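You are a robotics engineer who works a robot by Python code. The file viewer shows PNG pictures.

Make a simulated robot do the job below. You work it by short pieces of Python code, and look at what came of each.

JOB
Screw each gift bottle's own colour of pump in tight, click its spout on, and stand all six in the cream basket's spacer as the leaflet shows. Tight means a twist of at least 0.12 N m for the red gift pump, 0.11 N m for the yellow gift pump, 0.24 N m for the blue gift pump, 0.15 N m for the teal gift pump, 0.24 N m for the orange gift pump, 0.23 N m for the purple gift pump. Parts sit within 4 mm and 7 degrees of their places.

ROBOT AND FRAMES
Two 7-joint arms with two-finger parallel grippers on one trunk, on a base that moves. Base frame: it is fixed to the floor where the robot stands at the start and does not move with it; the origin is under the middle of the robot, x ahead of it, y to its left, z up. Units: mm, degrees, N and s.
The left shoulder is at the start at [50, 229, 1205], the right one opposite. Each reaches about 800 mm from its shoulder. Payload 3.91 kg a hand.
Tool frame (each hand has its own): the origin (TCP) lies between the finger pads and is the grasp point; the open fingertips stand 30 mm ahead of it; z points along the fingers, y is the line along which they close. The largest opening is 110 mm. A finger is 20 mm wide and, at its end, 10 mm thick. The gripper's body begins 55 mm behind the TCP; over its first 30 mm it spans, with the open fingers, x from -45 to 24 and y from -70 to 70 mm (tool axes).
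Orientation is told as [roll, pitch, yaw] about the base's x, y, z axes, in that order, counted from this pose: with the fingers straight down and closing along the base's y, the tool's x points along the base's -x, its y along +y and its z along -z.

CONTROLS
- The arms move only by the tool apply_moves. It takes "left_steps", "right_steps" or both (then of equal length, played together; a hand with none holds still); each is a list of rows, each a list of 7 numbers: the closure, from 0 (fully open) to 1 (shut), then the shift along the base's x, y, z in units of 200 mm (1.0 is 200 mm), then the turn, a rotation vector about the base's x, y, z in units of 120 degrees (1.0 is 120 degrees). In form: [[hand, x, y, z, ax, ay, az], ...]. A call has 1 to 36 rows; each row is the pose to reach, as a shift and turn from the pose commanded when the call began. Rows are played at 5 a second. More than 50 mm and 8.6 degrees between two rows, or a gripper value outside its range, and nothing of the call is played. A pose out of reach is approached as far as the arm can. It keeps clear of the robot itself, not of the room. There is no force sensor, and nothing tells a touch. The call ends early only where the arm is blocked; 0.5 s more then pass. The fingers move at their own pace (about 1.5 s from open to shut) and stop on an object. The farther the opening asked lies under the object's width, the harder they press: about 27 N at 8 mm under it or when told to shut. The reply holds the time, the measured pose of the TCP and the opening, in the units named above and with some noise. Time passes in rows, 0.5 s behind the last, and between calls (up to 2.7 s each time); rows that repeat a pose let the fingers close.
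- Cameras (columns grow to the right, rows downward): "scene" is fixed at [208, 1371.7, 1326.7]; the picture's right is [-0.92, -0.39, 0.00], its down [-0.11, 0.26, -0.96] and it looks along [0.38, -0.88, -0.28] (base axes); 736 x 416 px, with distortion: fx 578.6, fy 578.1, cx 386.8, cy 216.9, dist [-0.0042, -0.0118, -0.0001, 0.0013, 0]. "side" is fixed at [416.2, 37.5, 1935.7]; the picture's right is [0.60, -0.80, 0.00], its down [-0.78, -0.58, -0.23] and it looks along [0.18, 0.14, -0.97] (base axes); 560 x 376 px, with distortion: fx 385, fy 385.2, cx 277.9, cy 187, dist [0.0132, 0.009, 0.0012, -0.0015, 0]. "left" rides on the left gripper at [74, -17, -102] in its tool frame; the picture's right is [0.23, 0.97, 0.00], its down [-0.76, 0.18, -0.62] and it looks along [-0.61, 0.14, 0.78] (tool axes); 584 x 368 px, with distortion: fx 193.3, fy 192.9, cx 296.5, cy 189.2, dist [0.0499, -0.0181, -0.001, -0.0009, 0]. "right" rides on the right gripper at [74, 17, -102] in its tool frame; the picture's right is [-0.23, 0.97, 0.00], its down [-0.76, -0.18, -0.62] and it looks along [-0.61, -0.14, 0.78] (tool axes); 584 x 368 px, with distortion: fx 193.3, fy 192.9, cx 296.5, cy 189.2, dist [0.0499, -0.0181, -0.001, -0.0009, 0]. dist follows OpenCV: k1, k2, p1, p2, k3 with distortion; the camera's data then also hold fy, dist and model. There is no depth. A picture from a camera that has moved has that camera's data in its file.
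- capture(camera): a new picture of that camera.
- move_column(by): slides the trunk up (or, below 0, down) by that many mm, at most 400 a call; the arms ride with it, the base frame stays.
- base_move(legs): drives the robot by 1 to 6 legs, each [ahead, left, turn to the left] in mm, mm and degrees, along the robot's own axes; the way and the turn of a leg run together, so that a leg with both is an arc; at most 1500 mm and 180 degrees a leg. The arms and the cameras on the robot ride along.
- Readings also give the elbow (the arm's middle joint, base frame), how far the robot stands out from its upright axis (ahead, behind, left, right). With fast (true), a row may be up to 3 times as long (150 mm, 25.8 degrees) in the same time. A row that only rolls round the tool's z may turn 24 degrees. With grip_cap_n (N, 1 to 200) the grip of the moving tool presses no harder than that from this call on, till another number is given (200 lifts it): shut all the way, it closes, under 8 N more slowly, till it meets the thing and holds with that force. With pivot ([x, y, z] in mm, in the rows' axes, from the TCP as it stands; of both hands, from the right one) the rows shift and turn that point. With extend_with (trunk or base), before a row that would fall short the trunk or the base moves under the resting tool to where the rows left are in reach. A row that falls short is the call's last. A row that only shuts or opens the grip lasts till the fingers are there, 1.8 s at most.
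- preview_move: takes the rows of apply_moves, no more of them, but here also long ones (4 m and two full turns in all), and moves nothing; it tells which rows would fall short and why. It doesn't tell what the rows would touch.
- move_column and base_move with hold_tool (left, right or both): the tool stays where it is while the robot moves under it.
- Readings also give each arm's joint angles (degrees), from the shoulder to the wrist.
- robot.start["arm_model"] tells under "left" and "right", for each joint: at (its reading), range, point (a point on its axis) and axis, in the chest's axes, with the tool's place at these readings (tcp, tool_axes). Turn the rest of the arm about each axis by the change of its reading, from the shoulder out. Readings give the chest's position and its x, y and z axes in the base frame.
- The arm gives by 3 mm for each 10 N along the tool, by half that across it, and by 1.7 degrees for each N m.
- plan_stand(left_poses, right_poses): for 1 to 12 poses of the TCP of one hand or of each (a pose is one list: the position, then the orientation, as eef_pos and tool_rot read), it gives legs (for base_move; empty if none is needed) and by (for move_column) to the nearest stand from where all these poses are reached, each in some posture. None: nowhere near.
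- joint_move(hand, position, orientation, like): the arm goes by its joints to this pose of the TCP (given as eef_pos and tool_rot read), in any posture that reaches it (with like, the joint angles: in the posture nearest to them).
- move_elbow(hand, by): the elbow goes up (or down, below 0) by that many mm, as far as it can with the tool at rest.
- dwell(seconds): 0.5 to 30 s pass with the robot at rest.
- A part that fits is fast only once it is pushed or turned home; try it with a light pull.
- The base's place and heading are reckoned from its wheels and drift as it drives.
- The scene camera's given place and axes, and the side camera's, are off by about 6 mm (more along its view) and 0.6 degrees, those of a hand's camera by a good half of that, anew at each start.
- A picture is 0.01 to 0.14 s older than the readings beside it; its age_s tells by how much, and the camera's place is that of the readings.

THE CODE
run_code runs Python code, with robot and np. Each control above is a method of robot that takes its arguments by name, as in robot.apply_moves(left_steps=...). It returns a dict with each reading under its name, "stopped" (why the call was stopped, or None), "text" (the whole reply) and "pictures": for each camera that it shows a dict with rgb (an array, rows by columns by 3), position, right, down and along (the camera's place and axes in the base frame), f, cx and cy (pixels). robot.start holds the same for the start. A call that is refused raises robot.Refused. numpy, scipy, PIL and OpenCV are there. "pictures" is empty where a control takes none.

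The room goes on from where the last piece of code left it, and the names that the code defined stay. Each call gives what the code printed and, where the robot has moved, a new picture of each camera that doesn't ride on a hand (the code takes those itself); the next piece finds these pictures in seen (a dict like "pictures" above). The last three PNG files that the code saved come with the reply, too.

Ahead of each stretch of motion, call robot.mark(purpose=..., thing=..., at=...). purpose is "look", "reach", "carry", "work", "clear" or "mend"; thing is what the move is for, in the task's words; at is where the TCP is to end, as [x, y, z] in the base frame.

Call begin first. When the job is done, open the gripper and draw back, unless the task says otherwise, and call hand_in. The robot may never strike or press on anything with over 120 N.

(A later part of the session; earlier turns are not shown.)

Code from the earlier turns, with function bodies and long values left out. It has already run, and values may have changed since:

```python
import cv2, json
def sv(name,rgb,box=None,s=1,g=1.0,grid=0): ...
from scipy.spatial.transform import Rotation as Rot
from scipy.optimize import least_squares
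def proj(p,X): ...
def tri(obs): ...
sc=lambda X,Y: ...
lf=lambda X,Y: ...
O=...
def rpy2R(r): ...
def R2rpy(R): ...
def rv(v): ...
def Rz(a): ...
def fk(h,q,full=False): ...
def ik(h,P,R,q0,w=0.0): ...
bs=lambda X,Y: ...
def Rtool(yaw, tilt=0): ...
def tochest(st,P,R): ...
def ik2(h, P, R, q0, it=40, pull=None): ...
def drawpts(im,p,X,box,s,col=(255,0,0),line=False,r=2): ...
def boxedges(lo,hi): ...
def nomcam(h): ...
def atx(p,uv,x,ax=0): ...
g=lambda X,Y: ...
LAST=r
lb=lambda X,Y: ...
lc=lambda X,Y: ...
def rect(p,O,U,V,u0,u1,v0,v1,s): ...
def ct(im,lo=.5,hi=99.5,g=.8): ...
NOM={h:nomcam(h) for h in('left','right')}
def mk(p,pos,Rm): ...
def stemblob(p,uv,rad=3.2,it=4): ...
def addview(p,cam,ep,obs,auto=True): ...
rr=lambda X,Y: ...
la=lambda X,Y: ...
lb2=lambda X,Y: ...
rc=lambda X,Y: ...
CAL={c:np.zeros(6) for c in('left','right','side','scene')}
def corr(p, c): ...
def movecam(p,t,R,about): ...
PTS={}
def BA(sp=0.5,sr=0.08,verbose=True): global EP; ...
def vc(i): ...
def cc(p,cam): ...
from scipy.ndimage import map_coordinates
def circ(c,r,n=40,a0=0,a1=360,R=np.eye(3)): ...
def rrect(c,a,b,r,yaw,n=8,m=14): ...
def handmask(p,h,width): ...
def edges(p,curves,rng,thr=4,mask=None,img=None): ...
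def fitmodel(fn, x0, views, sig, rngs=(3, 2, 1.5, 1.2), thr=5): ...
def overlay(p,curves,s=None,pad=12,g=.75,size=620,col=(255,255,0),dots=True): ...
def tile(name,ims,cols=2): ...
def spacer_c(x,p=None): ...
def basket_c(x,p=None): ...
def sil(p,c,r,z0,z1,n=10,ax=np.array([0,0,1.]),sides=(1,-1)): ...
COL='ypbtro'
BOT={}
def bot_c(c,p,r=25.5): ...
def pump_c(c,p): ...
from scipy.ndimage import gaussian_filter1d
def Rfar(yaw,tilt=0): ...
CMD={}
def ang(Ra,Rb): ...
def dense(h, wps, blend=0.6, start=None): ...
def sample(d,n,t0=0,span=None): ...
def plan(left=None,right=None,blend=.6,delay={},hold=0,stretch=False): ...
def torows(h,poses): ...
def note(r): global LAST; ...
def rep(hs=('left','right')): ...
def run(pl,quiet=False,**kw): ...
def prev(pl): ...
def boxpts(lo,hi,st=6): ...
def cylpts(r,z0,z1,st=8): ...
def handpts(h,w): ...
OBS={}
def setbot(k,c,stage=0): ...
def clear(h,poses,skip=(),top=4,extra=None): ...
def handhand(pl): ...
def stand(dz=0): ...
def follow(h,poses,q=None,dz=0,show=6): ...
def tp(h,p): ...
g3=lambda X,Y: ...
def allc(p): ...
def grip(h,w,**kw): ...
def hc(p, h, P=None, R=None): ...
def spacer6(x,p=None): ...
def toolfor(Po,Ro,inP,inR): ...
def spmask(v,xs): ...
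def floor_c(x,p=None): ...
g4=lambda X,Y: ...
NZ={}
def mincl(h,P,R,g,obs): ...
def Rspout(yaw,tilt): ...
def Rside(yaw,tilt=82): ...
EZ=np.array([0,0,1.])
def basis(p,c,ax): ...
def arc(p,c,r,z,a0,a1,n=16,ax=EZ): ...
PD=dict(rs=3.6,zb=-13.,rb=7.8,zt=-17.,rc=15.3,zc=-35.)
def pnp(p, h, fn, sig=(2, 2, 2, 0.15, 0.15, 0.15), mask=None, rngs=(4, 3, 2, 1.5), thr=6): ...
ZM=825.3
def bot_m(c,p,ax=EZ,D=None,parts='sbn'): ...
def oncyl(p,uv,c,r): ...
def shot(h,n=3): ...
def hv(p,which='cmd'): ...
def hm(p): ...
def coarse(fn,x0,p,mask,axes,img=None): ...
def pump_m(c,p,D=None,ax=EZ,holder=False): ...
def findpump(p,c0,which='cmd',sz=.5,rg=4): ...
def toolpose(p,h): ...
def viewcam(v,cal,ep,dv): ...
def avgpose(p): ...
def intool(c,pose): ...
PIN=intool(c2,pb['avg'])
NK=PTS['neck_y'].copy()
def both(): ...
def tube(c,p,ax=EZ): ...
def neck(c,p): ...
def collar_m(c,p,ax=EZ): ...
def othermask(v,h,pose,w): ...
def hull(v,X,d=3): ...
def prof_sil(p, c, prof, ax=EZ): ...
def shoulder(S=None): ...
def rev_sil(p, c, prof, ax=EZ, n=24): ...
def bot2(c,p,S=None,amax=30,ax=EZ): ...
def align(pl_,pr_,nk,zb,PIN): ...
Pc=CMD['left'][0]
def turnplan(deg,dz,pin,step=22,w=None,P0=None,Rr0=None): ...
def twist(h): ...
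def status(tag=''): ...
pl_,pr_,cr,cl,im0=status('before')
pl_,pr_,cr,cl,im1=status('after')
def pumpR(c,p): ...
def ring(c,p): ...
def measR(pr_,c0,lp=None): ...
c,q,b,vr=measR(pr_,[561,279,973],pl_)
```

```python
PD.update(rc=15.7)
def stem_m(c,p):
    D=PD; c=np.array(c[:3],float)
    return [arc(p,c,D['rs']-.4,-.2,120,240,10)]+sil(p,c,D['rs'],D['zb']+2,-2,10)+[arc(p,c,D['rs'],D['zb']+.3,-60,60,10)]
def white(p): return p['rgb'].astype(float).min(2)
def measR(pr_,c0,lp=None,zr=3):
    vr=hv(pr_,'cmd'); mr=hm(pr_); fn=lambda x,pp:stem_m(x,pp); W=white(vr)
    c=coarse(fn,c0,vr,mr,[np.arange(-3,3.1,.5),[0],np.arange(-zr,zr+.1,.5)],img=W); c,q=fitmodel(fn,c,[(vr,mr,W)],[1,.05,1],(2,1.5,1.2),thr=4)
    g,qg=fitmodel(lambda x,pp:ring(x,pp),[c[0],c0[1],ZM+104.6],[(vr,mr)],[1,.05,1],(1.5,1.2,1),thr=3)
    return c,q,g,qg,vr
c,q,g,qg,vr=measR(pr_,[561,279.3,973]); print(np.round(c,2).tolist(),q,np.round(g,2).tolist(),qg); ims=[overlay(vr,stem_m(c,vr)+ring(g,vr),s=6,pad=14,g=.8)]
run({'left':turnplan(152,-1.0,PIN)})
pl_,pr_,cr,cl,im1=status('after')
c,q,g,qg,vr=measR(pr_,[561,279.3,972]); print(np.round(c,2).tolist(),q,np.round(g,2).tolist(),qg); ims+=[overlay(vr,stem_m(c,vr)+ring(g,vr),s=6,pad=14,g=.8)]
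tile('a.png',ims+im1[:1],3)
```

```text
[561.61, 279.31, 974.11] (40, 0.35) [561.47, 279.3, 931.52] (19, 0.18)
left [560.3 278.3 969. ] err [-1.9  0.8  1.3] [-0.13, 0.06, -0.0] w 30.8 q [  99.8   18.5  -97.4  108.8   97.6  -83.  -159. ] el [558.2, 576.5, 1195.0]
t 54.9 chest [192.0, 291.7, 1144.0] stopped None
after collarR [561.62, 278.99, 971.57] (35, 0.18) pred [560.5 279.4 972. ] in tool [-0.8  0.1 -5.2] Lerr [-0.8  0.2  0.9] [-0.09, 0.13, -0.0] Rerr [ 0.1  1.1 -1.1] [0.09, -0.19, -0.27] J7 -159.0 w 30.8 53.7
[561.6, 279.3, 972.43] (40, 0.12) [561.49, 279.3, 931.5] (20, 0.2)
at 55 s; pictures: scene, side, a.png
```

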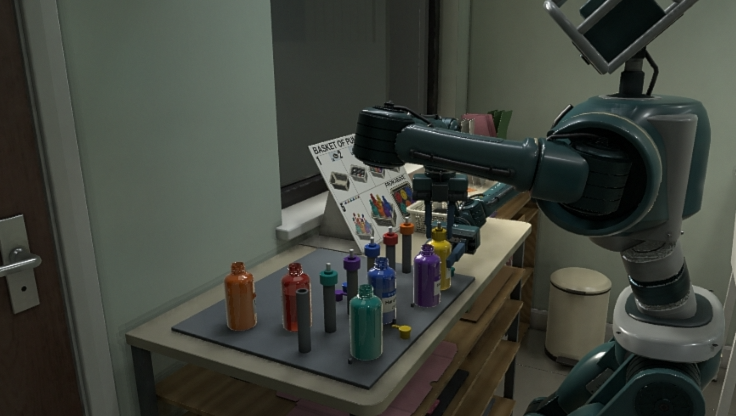

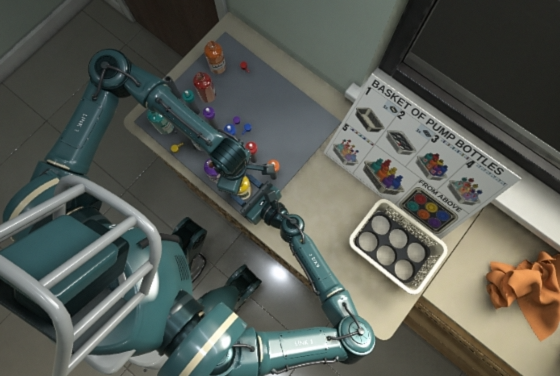

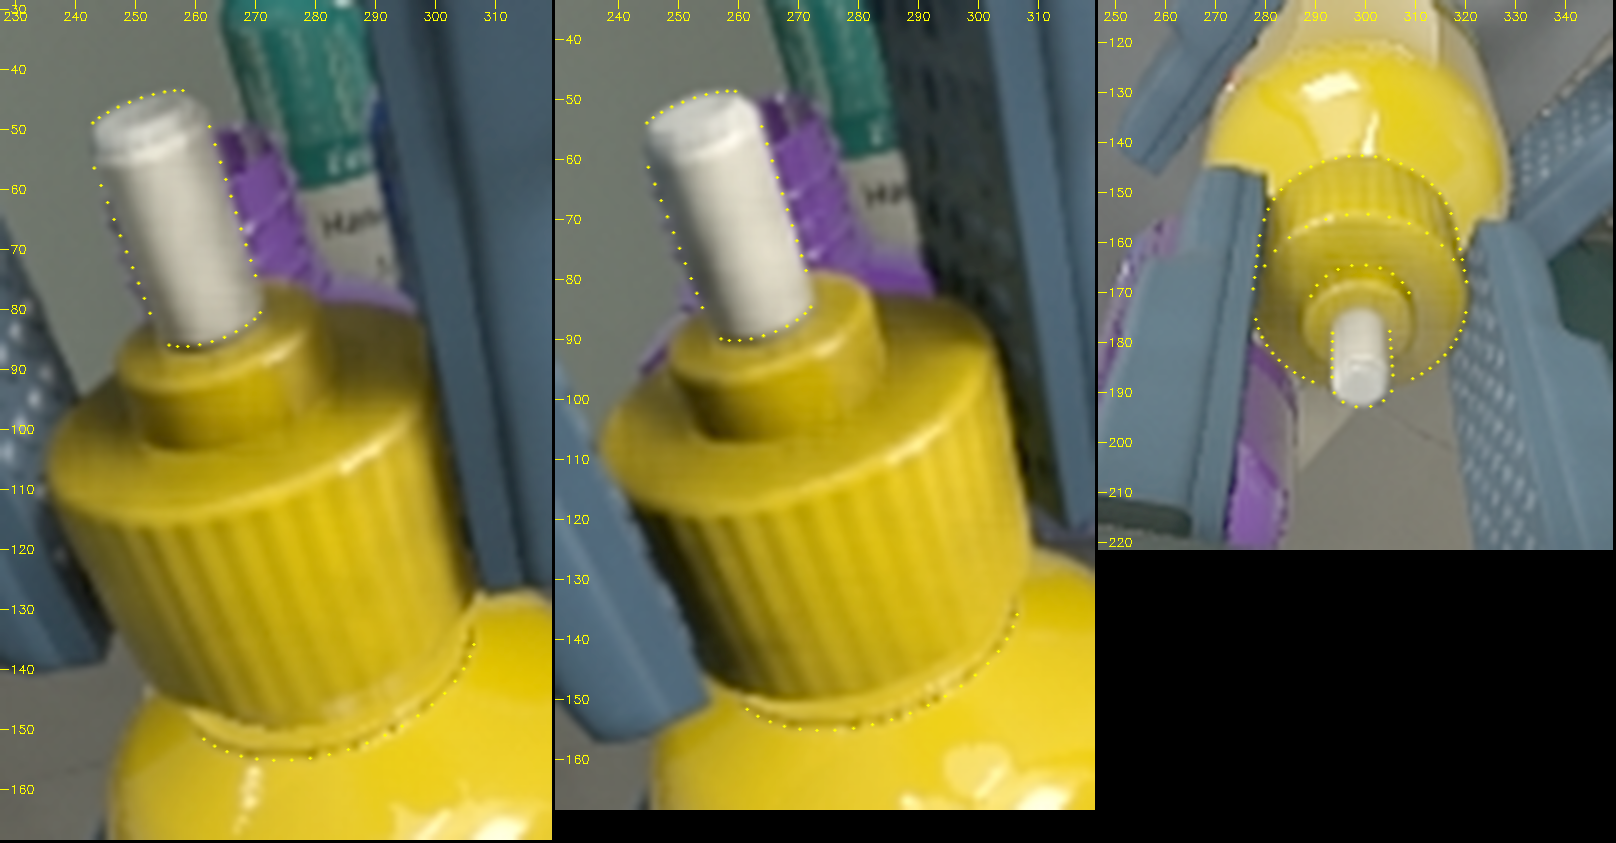

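```python
def regrip(deg,pin,dz=0,wopen=44):
    P0,Rr0,_=CMD['left']; tgt=P0+Rr0@np.array([pin[0],pin[1],0])+[0,0,dz]
    rows=[(P0,Rr0,wopen)]; t=turnplan(-deg,0,(0,0),step=23,w=wopen); n=len(t)
    rows+=[(P0+(tgt-P0)*(i+1)/n,R,g) for i,(P,R,g) in enumerate(t)]
    return rows
rows=regrip(324,PIN,dz=1.5); rows+=[(rows[-1][0],rows[-1][1],20)]
handhand({'left':rows})
t0=LAST['clock']; run({'left':rows}); 
pl_,pr_=both(); cl,q,vl=findpump(pl_,pl_['avg'][0]+pl_['avg'][1]@np.array([0,0,-3.]),'avg',sz=1,rg=2.4); print(cl,q,intool(cl,pl_['avg'])); rep(('right',))
c,q,g,qg,vr=measR(pr_,[561,279.3,972]); print(np.round(c,2).tolist(),q,np.round(g,2).tolist(),qg)
tile('a.png',[overlay(vl,pump_m(cl,vl),s=6,pad=30,g=.6),overlay(vr,stem_m(c,vr)+ring(g,vr),s=6,pad=14,g=.8)],2)
```

```text
hand-hand (21.3, 4)
left [561.6 279.5 968.9] err [ 0.3  0.3 -0.3] [0.03, 0.1, -0.1] w 30.7 q [ 121.9   11.5 -120.2  109.1  115.8  -60.9  158.1] el [526.2, 543.5, 1298.6]
t 59.4 chest [192.4, 291.6, 1144.0] stopped None
[560.6 277.3 972.8] (59, 0.18) [ 1.2 -0.  -3.7]
right [561.2 273.5 898.1] err [ 0.4  0.2 -1.1] [0.21, 0.06, -0.31] w 53.7 q [  60.8   46.6  -95.   110.9  -17.7   19.1 -106. ] el [408.1, -162.4, 1030.6]
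t 59.4 chest [192.4, 291.6, 1144.0] stopped None
[563.22, 279.3, 972.6] (32, 0.44) [562.62, 279.3, 931.52] (13, 0.26)
at 59 s; pictures: scene, side, a.png
```

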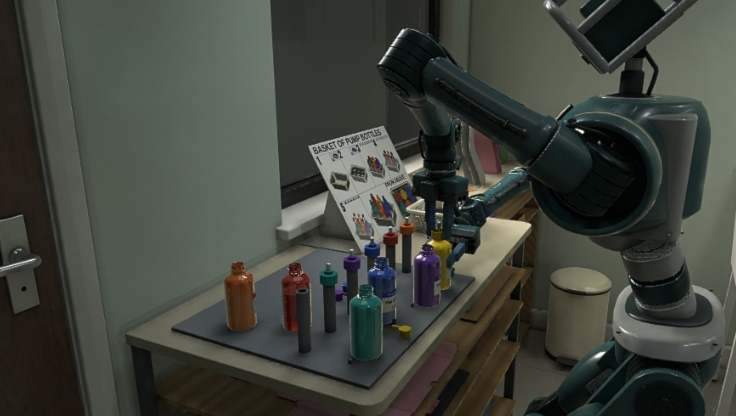

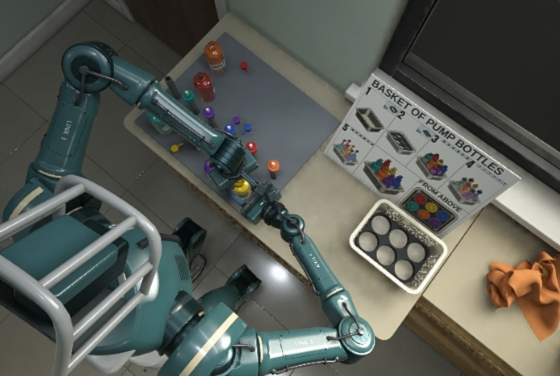

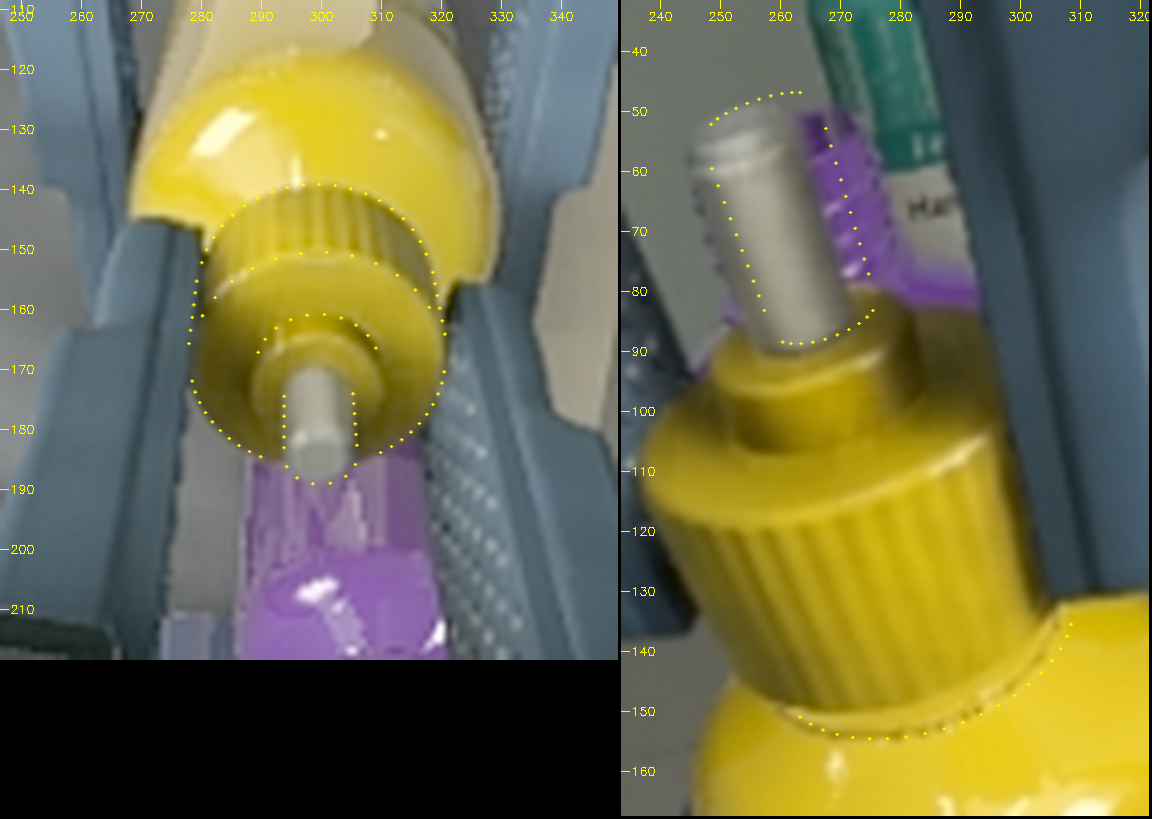

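```python
PIN=intool(cl,pl_['avg'])
def pumpZ(c,p):
    D=PD; c=np.array(c[:3],float)
    return [arc(p,c,D['rs']-.4,-.2,130,230,8),arc(p,c,D['rs'],D['zb']+.3,-50,50,10),arc(p,c,D['rb']+.2,D['zt']+.6,-50,50,12),arc(p,c,D['rc']-.2,D['zc'],-60,60,20),arc(p,c,D['rc']-.3,D['zt']+.3,110,140,6),arc(p,c,D['rc']-.3,D['zt']+.3,-140,-110,6)]
def measZ(pr_,c0,lp,zr=2.5):
    vr=hv(pr_,'cmd'); mr=hm(pr_)|othermask(vr,'left',lp['avg'],lp['w']+2); fn=lambda x,pp:pumpZ(x,pp)
    c=coarse(fn,c0,vr,mr,[[0],[0],np.arange(-zr,zr+.1,.25)]); c,q=fitmodel(fn,c,[(vr,mr)],[.1,.02,1],(1.5,1.2,1.2),thr=3)
    return c,q,vr
def rot_err(p): return np.degrees(Rot.from_matrix(p['avg'][1]@p['cmd'][1].T).as_rotvec())
def bgshift(a,b):
    # yaw of the right camera from far background (left and right of the bottle)
    out=[]
    for x0,x1,y0,y1 in((380,560,5,110),(60,190,20,170)):
        A=a['rgb'][y0:y1,x0:x1].astype(np.float32).mean(2);B=b['rgb'][y0:y1,x0:x1].astype(np.float32).mean(2)
        s,_=cv2.phaseCorrelate(A,B,cv2.createHanningWindow(A.shape[::-1],cv2.CV_32F)); out+=[round(s[0],2),round(s[1],2)]
    return out
def st2(tag,c0,ref=None):
    a,b=both(); c,q,vr=measZ(b,c0,a)
    print(tag,'z %.2f'%c[2],q,'| L',(a['avg'][0]-CMD['left'][0]),np.round(rot_err(a),2).tolist(),'| R',b['avg'][0]-CMD['right'][0],np.round(rot_err(b),2).tolist(),'J7',LAST['left_joint angles'][6],a['w'],b['w'],bgshift(ref,b) if ref else '')
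    return c,a,b,overlay(vr,pumpZ(c,vr),s=5,pad=22,g=.8)
c,a,ref,im=st2('0',[561.6,279.3,972.4]); ims=[im]; HIST=[(0,c[2],a,ref)]
tot=0
for deg in(130,):
    run({'left':turnplan(deg,-deg/90,PIN)},quiet=True); tot+=deg
    c,a,b,im=st2(str(tot),c-[0,0,deg/90],ref); ims.append(im); HIST.append((tot,c[2],a,b))
tile('a.png',ims,3)
```

```text
0 z 971.83 (40, 0.21) | L [-0.5 -0.7 -0.1] [0.03, 0.13, -0.05] | R [ 0.4  0.8 -1.1] [0.19, 0.06, -0.31] J7 158.1 30.7 53.7 
130 z 970.58 (43, 0.38) | L [0.2 1.  0.1] [-0.03, 0.24, -0.06] | R [ 0.3  0.8 -1.2] [0.27, -0.11, -0.42] J7 33.1 30.7 53.7 [0.3, 0.54, 0.43, -0.18]
at 63 s; pictures: scene, side, a.png
```

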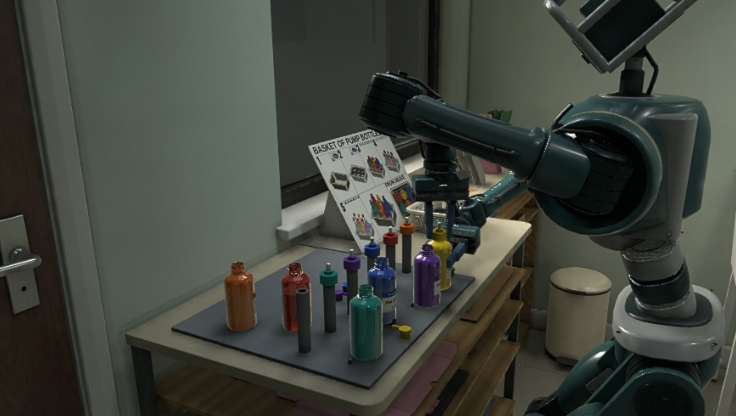

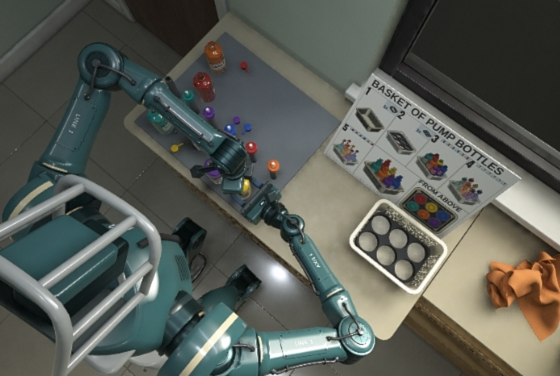

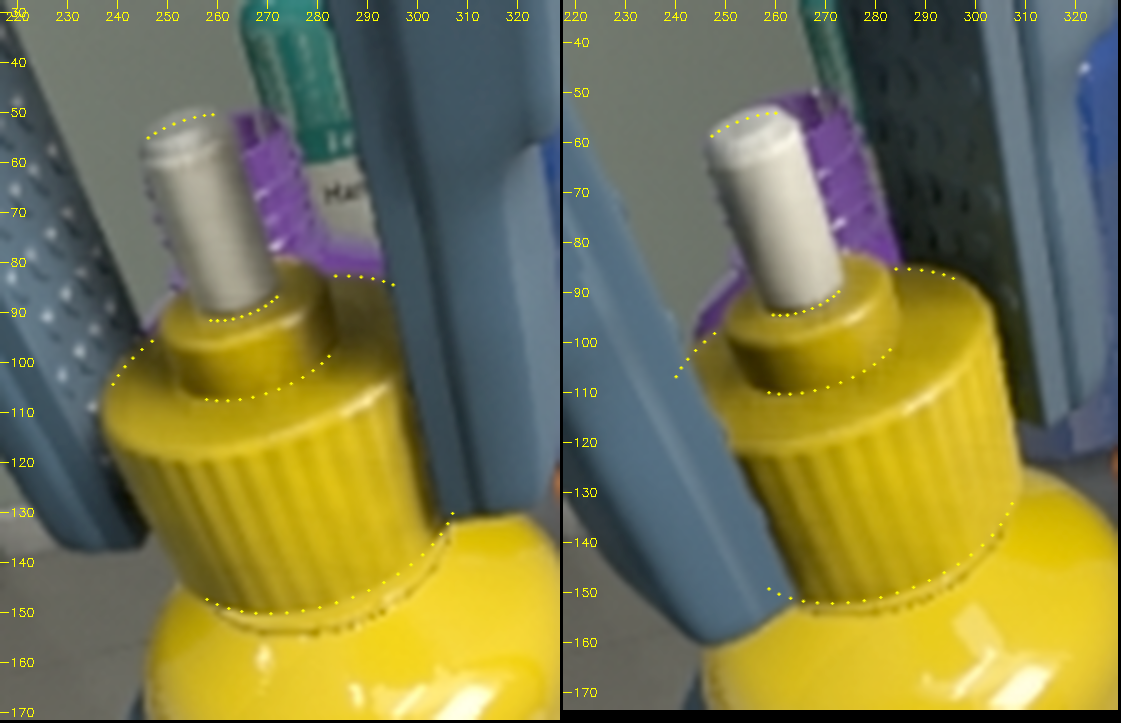

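```python
ims=[]
for deg in(95,):
    run({'left':turnplan(deg,-deg/100,PIN)},quiet=True); tot+=deg
    c,a,b,im=st2(str(tot),c-[0,0,deg/100],ref); ims.append(im); HIST.append((tot,c[2],a,b))
ims.append(sv(None,a['rgb'],(250,105,350,205),5,.7))
tile('a.png',ims,3)
```

```text
225 z 969.10 (6, 0.11) | L [ 2.1 -0.3  0.4] [0.23, 0.35, -0.15] | R [-0.6  0.1 -1. ] [0.25, 0.11, -0.34] J7 -60.7 30.7 53.7 [-1.1, -0.1, 0.4, 0.3]
at 68 s; pictures: scene, side, a.png
```

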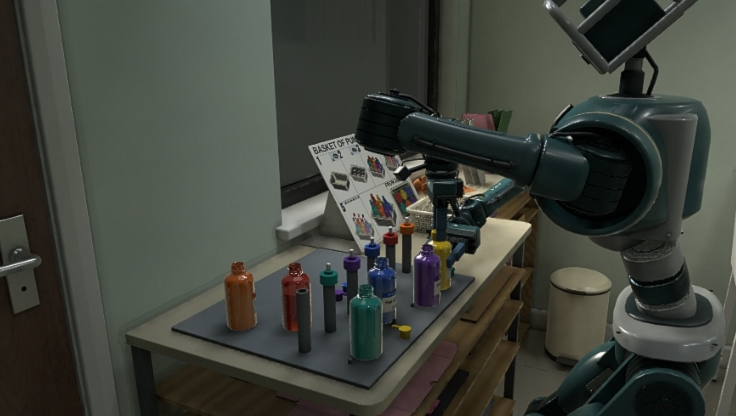

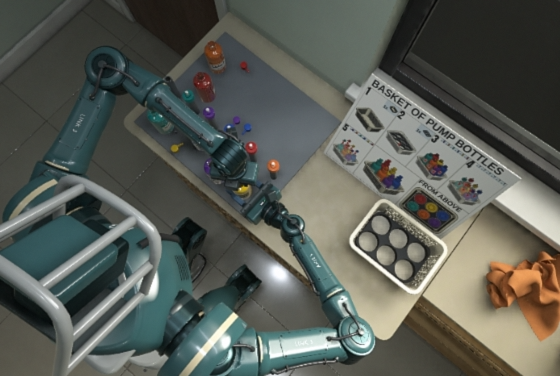

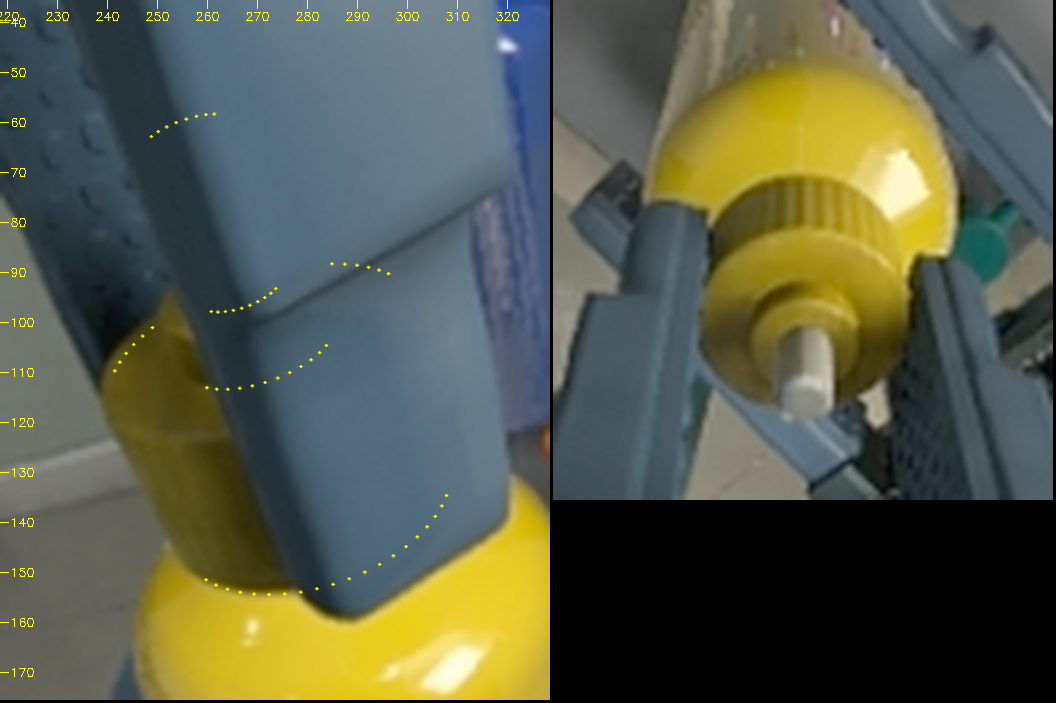

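```python
def ribs(a,c_tool):
    # unwrap the collar's side as seen by the left camera (tool frame)
    n=corr(NOM['left'],CAL['left']); n['rgb']=a['rgb']; th=np.radians(np.arange(-70,45,.5)); zs=np.linspace(21,33,14)
    X=np.array([[c_tool[0]+15.6*np.cos(t),c_tool[1]+15.6*np.sin(t),c_tool[2]+z] for z in zs for t in th]); uv=proj(n,X)
    g=map_coordinates(a['rgb'].astype(float)[...,:].sum(2),[uv[:,1],uv[:,0]],order=3).reshape(len(zs),-1).mean(0)
    g=g/gaussian_filter1d(g,10)-1; w=np.hanning(len(g)); ns=np.arange(24,60); F=np.array([(g*w*np.exp(-1j*k*th)).sum() for k in ns]); k=abs(F).argmax()
    return int(ns[k]),round(float(abs(F[k])),2),round(float(np.degrees(np.angle(F[k]))/ns[k]),2)
ims=[]
for deg in(100,):
    run({'left':turnplan(deg,-deg/130,PIN)},quiet=True); tot+=deg
    c,a,b,im=st2(str(tot),c-[0,0,deg/200],ref); ims.append(im); HIST.append((tot,c[2],a,b))
ims.append(sv(None,a['rgb'],(250,105,350,205),5,.7))
tile('a.png',ims,3)
for t,z,a_,b_ in HIST: print(t,round(z,2),ribs(a_,PIN))
```

```text
325 z 969.24 (58, 0.39) | L [ 0.8 -0.9  0.4] [-0.03, 0.2, 0.94] | R [-1.1  0.3 -1.3] [0.16, 0.1, -1.1] J7 -158.9 31.6 53.3 [-2.97, -0.17, -2.47, 1.76]
0 971.83 (35, 4.28, 3.01)
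130 970.58 (35, 1.07, 2.12)
225 969.1 (35, 5.94, -0.58)
325 969.24 (37, 1.58, -1.0)
at 73 s; pictures: scene, side, a.png
```

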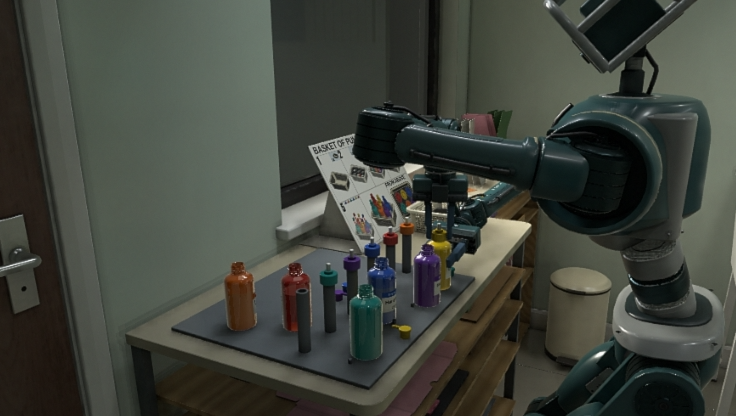

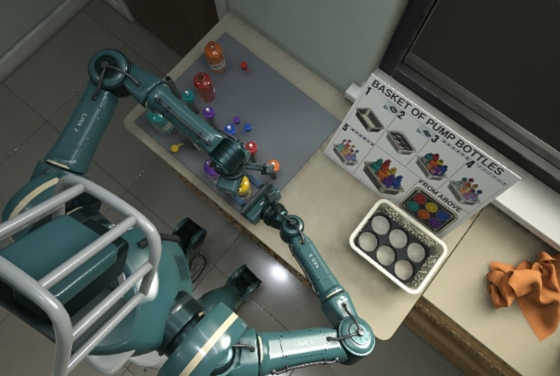

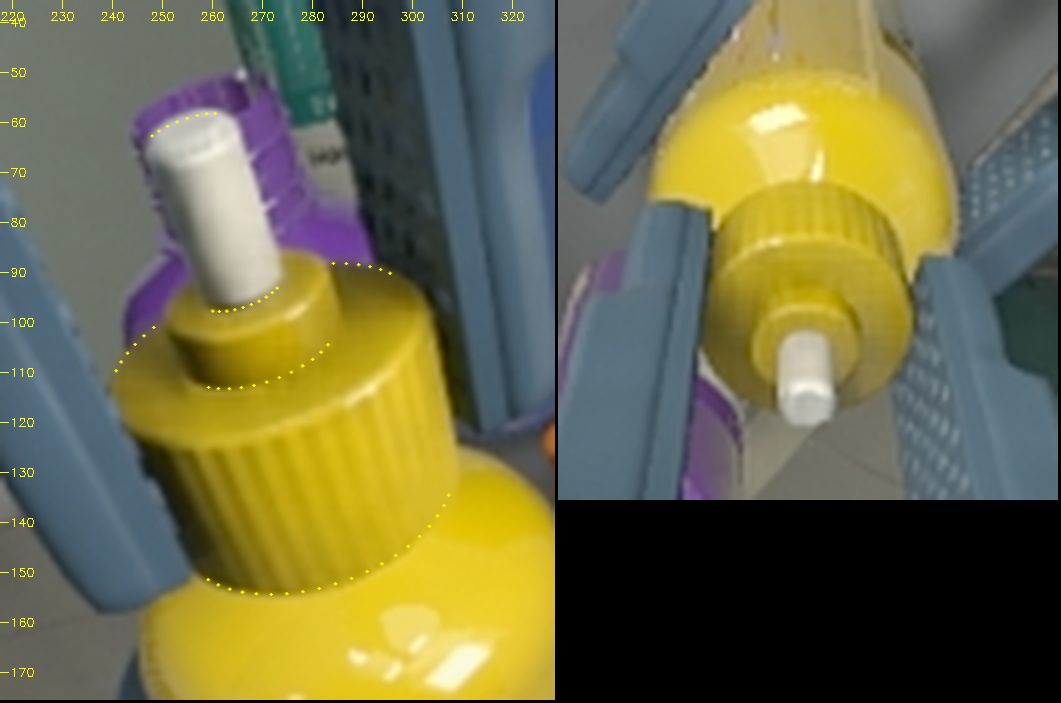

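```python
def unwrap(v,c,zb,z0=15,z1=75,a0=90,a1=330,s=4,r=26.8):
    th=np.radians(np.arange(a0,a1,1/s*1.0)); zs=np.arange(z1,z0,-.5); T,Z=np.meshgrid(th,zs)
    N=np.stack([np.cos(T),np.sin(T),0*T],-1); X=np.array([c[0],c[1],zb])+r*N+Z[...,None]*EZ
    uv=proj(v,X.reshape(-1,3)).astype(np.float32); im=cv2.remap(v['rgb'],uv[:,0].reshape(T.shape),uv[:,1].reshape(T.shape),cv2.INTER_CUBIC)
    im[((v['position']-X)*N).sum(-1)<0]=0; im=np.ascontiguousarray((255*(im/255.)**.7).astype(np.uint8))
    for a in range(a0,a1,10): cv2.line(im,((a-a0)*s,0),((a-a0)*s,6),(255,0,0),1); cv2.putText(im,str(a),((a-a0)*s-12,17),0,.38,(255,0,0),1)
    return im
ims=[unwrap(v,NK,ZM) for v in(vc(2),vc(3),vc(6),hv(b,'avg'))]+[unwrap(v,BOT['p'],ZM) for v in(vc(2),vc(3),vc(1))]+[unwrap(v,BOT['b'],ZM) for v in(vc(2),vc(5),vc(1))]
tile('a.png',ims,1)
ims=[unwrap(v,BOT['t'],ZM) for v in(vc(2),vc(5))]+[unwrap(v,BOT['r'],ZM,a0=160,a1=400) for v in(vc(6),vc(8),vc(3))]+[unwrap(v,BOT['o'],ZM,a0=160,a1=400) for v in(vc(6),vc(8),vc(3),vc(5),vc(4))]
tile('b.png',ims,1)
def setbot(k,c,stage=0):
    z=c[2] if len(c)>2 else ZM
    OBS['bot_'+k]=[(c[0],c[1],r_,z+h_) for r_,h_ in((27,92),(26,96),(24,99),(21,102),(17,105),(14.3,108),(12.5,123))]+([(c[0],c[1],15.8,z+127),(c[0],c[1],4,z+145)] if stage else [])+([(c[0],c[1],11,z+152)] if stage>1 else [])
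for k in COL:
    o=O['neck_'+k]; BOT[k]=tri([(vc({'side':0,'scene':1,'left':2}[c_]),uv) for c_,uv in o.items()])[0]; setbot(k,BOT[k][:2])
setbot('y',NK[:2],1); OBS.pop('pump_y')
for yaw in(140,144,154,164):
    for tilt in(0,-8):
        R=Rspout(yaw,tilt); P=PTS['sp_y']-[0,0,9]-R[:,2]*23; print(yaw,tilt,mincl('left',P,R,34,{k:v for k,v in OBS.items() if k!='sp_y'}))
```

```text
140 0 (3.2, 'bot_t', 'body')
140 -8 (3.3, 'bot_t', 'body')
144 0 (4.3, 'bot_t', 'body')
144 -8 (4.3, 'bot_t', 'body')
154 0 (5.3, 'bot_t', 'body')
154 -8 (5.2, 'bot_t', 'body')
164 0 (3.5, 'bot_t', 'body')
164 -8 (3.8, 'bot_t', 'body')
at 73 s; pictures: a.png, b.png
```

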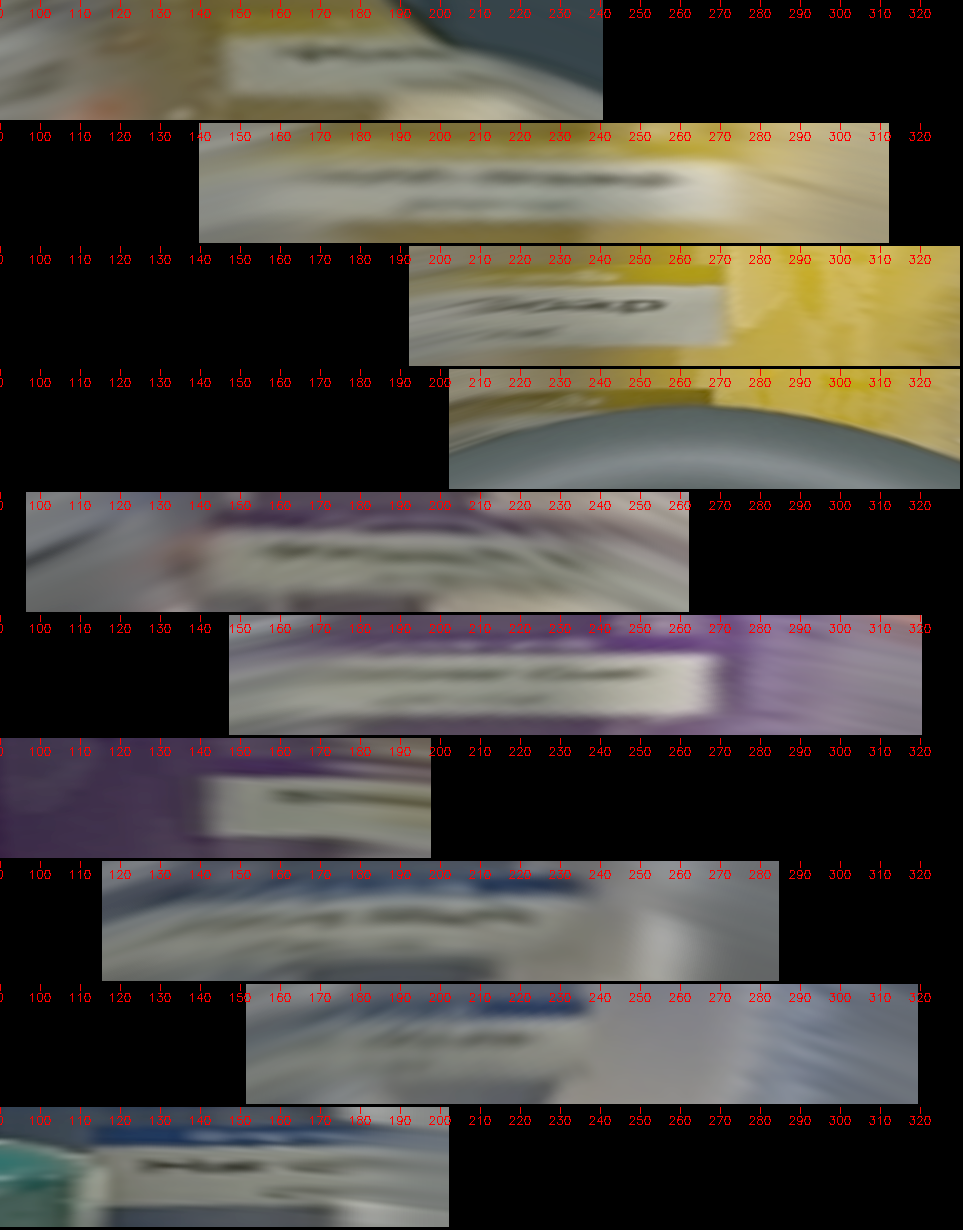

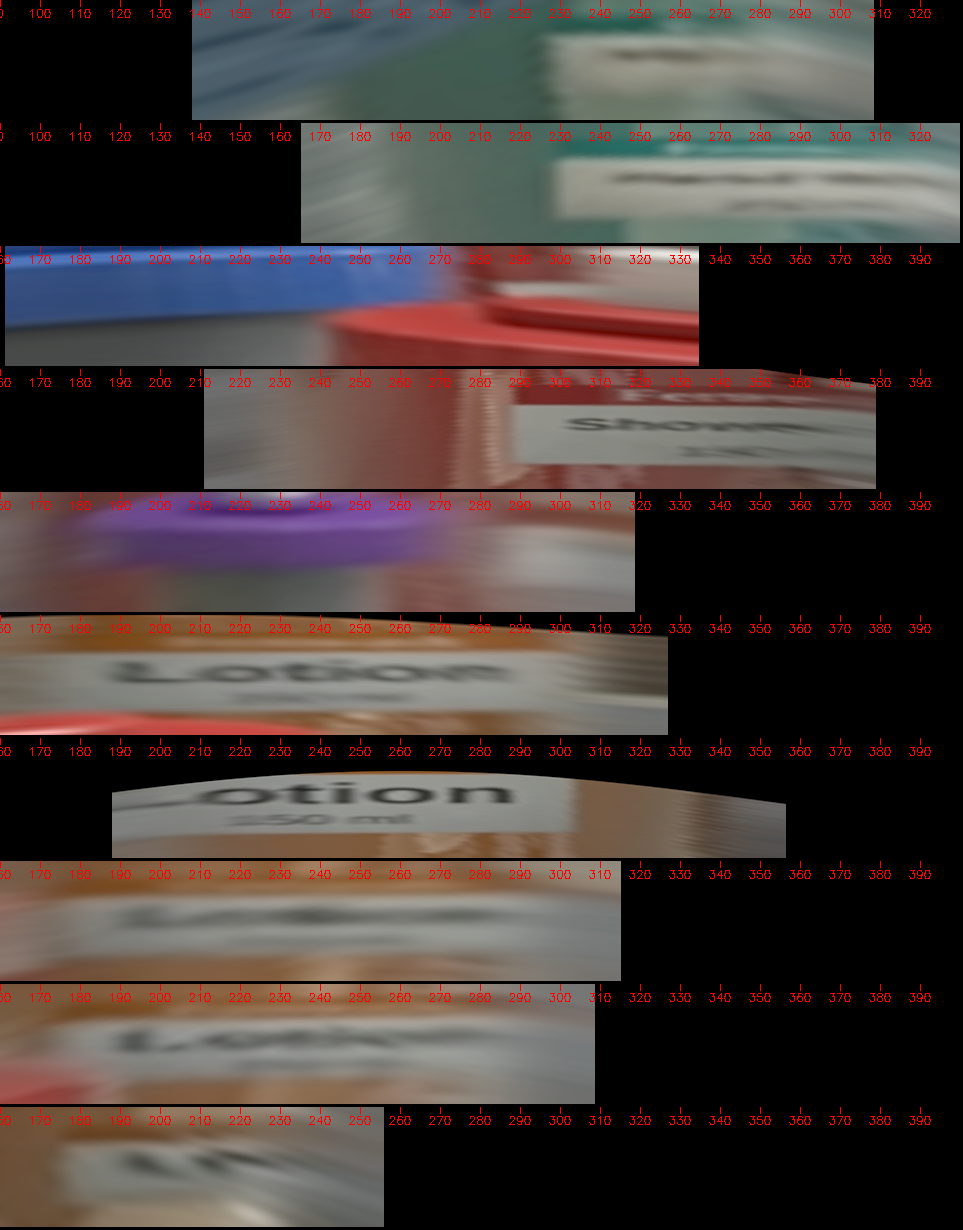

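```python
LAB=dict(y=207.5,p=205,b=175,t=291,r=351,o=240.5)
Pc,Rc,_=CMD['left']; R=Rspout(152,0); Ps=np.r_[PTS['sp_y'][:2],PTS['sp_y'][2]+15]
robot.mark(purpose='clear',thing='yellow gift pump',at=(Pc+[0,0,55]).tolist())
grip('left',42,quiet=True)
a,b=both(); c,q,vr=measZ(b,c,a); print('after release z',c[2],rot_err(a),rot_err(b)); STEM=c.copy()
robot.mark(purpose='reach',thing='yellow spout',at=Ps.tolist())
pl=plan(left=[(Pc+[0,0,55],None,42,25),(Ps+[0,-10,155],R,36),(Ps+[0,0,110],None,34),(Ps+[0,0,26],None,34,30)],blend=.6); clear('left',pl['left'][1:]); handhand(pl)
run(pl)
a=shot('left'); a['avg']=avgpose(a); vl=hv(a,'avg')
tile('a.png',[overlay(vl,[circ(PTS['sp_y'],10.3,24),circ(PTS['sp_y']-[0,0,19],9,24),PTS['sp_y']+np.linspace(10,29,6)[:,None]*(Rz(NZ['y'])@[1,0,0])-[0,0,4]],s=10,pad=25,g=.7),unwrap(hv(shot('right'),'cmd'),[561.5,279.3],ZM,a0=230,a1=310)],1)
```

```text
after release z 969.30062320051 [-0.   0.1  0.1] [ 0.2  0.1 -0.1]
left clearance [('bot_y', (6.6, 'finger', 0)), ('sp_y', (12.5, 'finger', 12)), ('bot_t', (18.0, 'body', 12)), ('table', (30.1, 'finger', 12))]
hand-hand (26.2, 0)
left [543.3 519.2 886.3] err [ 0.3 -1.6  0.9] [0.18, 0.13, -0.1] w 34.9 q [  92.3   66.3 -108.6  129.7   80.   -77.  -139.8] el [420.1, 782.8, 1147.7]
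t 78.8 chest [192.9, 292.7, 1148.1] stopped None
at 79 s; pictures: scene, side, a.png
```

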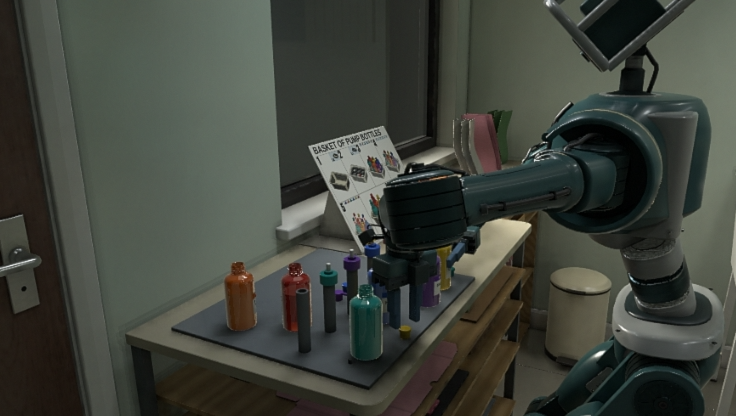

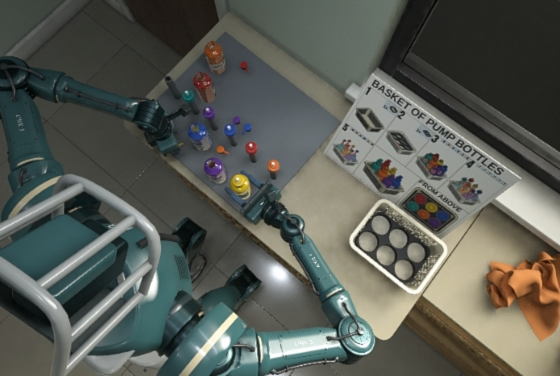

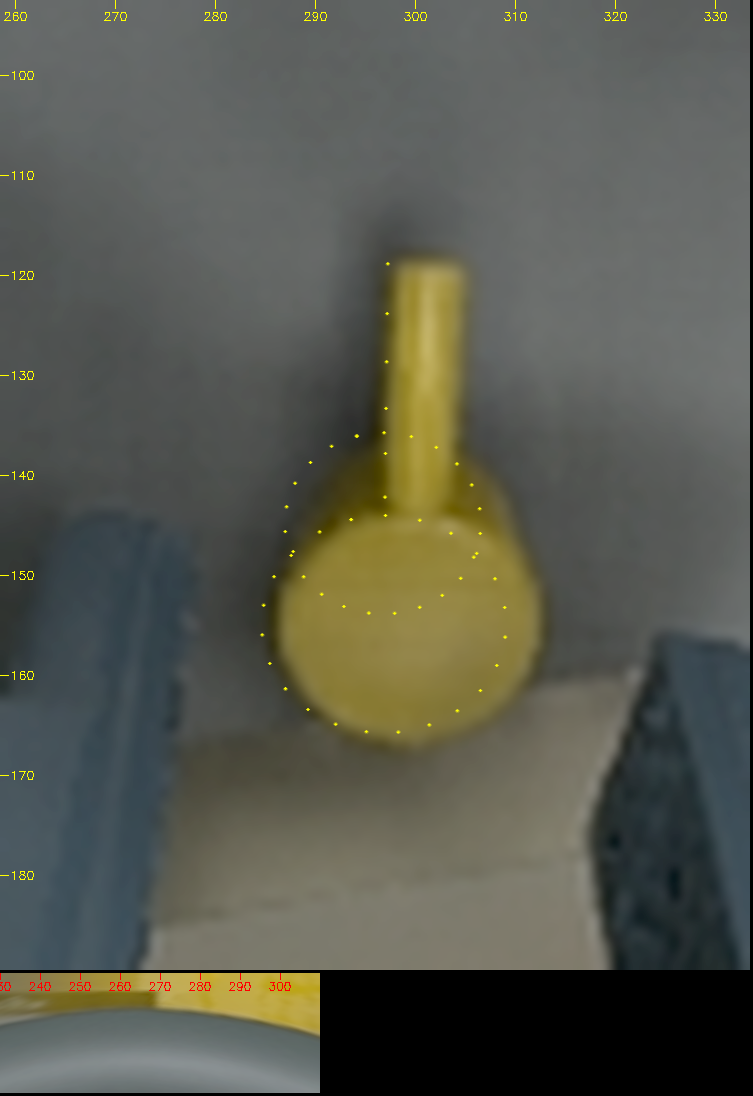

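```python
def satimg(p,k=None):
    im=cv2.GaussianBlur(p['rgb'].astype(float),(0,0),.4); s=im.sum(2,keepdims=True)+25
    return np.concatenate([im/s*420,im*0.45],2)
SD=dict(r=11.,h=18.,rb=9.3,rn=2.7)
def spout_m(x,p,ax=EZ,D=None,body=True):
    D=D or SD; c=np.array(x[:3],float); az=x[3]; u=Rz(az)@np.array([1.,0,0]); u=u-ax*(u@ax); u/=np.linalg.norm(u); w=np.cross(ax,u)
    a=np.radians(np.linspace(22,338,44)); C=[c-ax*.7+D['r']*(np.cos(a)[:,None]*u+np.sin(a)[:,None]*w)]
    a0=c+u*13-ax*3.2; a1=c+u*27-ax*5.2; t=(a1-a0)/np.linalg.norm(a1-a0); n=np.cross(t,p['position']-a0); n/=np.linalg.norm(n)
    C+=[np.linspace(a0+s*D['rn']*n,a1+s*D['rn']*n,10) for s in(1,-1)]
    if body: C+=[arc(p,c,D['rb'],-D['h'],-70,70,14,ax)]
    return C
def findspout(p,c0,az,which='avg',sz=.4,rg=4,extra=None,raz=12):
    v=hv(p,which); m=hm(p) if extra is None else hm(p)|extra; I=satimg(v); a=np.arange(-rg,rg+.1,.8); fn=lambda x,pp:spout_m(x,pp)
    x=coarse(fn,[*c0,az],v,m,[a,a,[0],np.arange(-raz,raz+.1,4)],img=I); x,q=fitmodel(fn,x,[(v,m,I)],[2,2,sz,5],(1.5,1.2,1.2),thr=4); return x,q,v
I=satimg(vl)
x,q,vl=findspout(a,PTS['sp_y'],NZ['y']); print(x,q)
x2,q=fitmodel(lambda x,pp:spout_m(x,pp,D=dict(r=x[4],h=x[5],rb=x[6],rn=x[7])),[*x,11,18,9.3,2.7],[(vl,hm(a),I)],[1,1,.05,3,1,2,1,.5],(1.5,1.2,1.2)); print(x2,q)
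SD.update(r=x2[4],h=x2[5],rb=x2[6],rn=x2[7]); x=x2[:4]; print(intool(x,a['avg']))
tile('a.png',[overlay(vl,spout_m(x,vl),s=10,pad=15,g=.7)],1)
```

```text
[546.7 518.  853.  -18.1] (76, 0.21)
[547.  517.8 853.  -17.5  11.2  20.2   7.7   3.1] (75, 0.16)
[ 2.6 -0.2 32.8]
at 79 s; pictures: a.png
```

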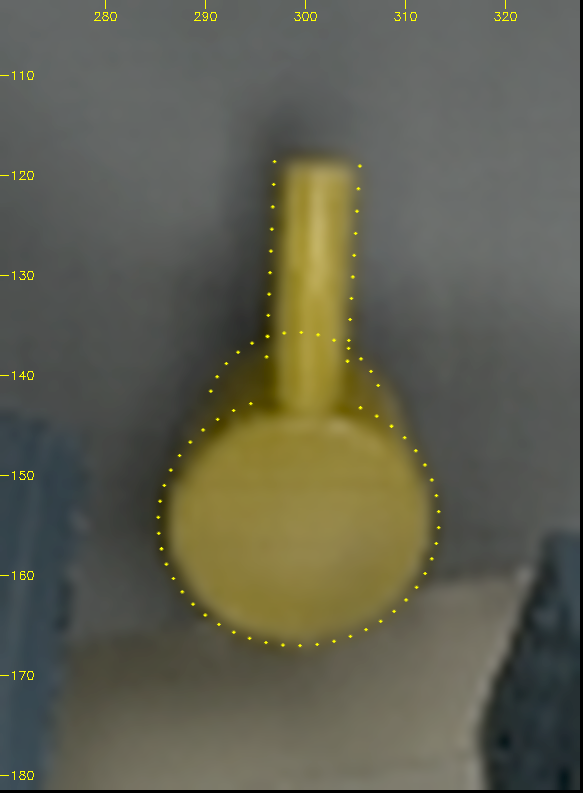

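```python
def fitmodel(fn,x0,views,sig,rngs=(3,2,1.5,1.2),thr=5):
    x=np.array(x0,float); x0=x.copy(); sig=np.array(sig,float)
    for rg in rngs:
        E=[edges(v[0],fn(x,v[0]),rg,thr,v[1],v[2] if len(v)>2 else None) for v in views]
        def res(x):
            r=[np.zeros(0)]
            for v,e in zip(views,E):
                if not e: continue
                C=fn(x,v[0]); uv=proj(v[0],np.array([C[a][b] for a,b,_,_ in e]))
                r.append(((uv-np.array([q[2] for q in e]))*np.array([q[3] for q in e])).sum(1))
            return np.concatenate(r)
        def f(x):
            r=res(x)/.5; return np.r_[np.sign(r)*np.sqrt(np.log1p(r*r))*.6,(x-x0)/sig]
        x=least_squares(f,x,x_scale=sig).x
    r=res(x); return x,(len(r),round(float(np.median(abs(r))),2) if len(r) else None)
def findspout(p,c0,az,which='avg',sz=.15,rg=4,extra=None,raz=12):
    v=hv(p,which); m=hm(p) if extra is None else hm(p)|extra; a=np.arange(-rg,rg+.1,.8); fn=lambda x,pp:spout_m(x,pp)
    x=coarse(fn,[*c0,az],v,m,[a,a,[0],np.arange(-raz,raz+.1,4)]); x,q=fitmodel(fn,x,[(v,m)],[2,2,sz,5],(1.5,1.2,1.2),thr=4); return x,q,v
SD.update(r=11,h=18,rb=9.3,rn=2.7)
x,q,vl=findspout(a,PTS['sp_y'],NZ['y']); print(x,q)
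x2,q=fitmodel(lambda x,pp:spout_m(x,pp,D=dict(r=x[4],h=x[5],rb=x[6],rn=x[7])),[*x,11,18,9.3,2.7],[(vl,hm(a))],[1,1,.05,3,1,1,1,.5],(1.5,1.2,1.2)); print(x2,q)
SD.update(r=x2[4],h=x2[5],rb=x2[6],rn=x2[7]); x=x2[:4]; print(intool(x,a['avg']))
ims=[overlay(vl,spout_m(x,vl),s=10,pad=15,g=.7)]
v8=vc(8); xr,q=fitmodel(lambda x,pp:spout_m(x,pp),[*PTS['sp_r'],NZ['r']],[(v8,None)],[1,1,.5,5],(2,1.5,1.2)); print(xr,q); ims.append(overlay(v8,spout_m(xr,v8),s=10,pad=12,g=.7))
v6=vc(6); xo,q=fitmodel(lambda x,pp:spout_m(x,pp),[*PTS['sp_o'],NZ['o']],[(v6,None)],[1,1,.5,5],(2,1.5,1.2)); print(xo,q); ims.append(overlay(v6,spout_m(xo,v6),s=14,pad=10,g=.7))
tile('a.png',ims,3)
```

```text
[541.9 518.8 844.4 -17.5] (76, 0.17)
[541.9 518.8 844.4 -17.6  10.9  17.9   9.2   2.5] (76, 0.13)
[-2.3  1.3 41.5]
[ 887.4  523.9  844.1 -109. ] (76, 0.25)
[621.8 407.9 844.6 -78. ] (77, 0.21)
at 79 s; pictures: a.png
```

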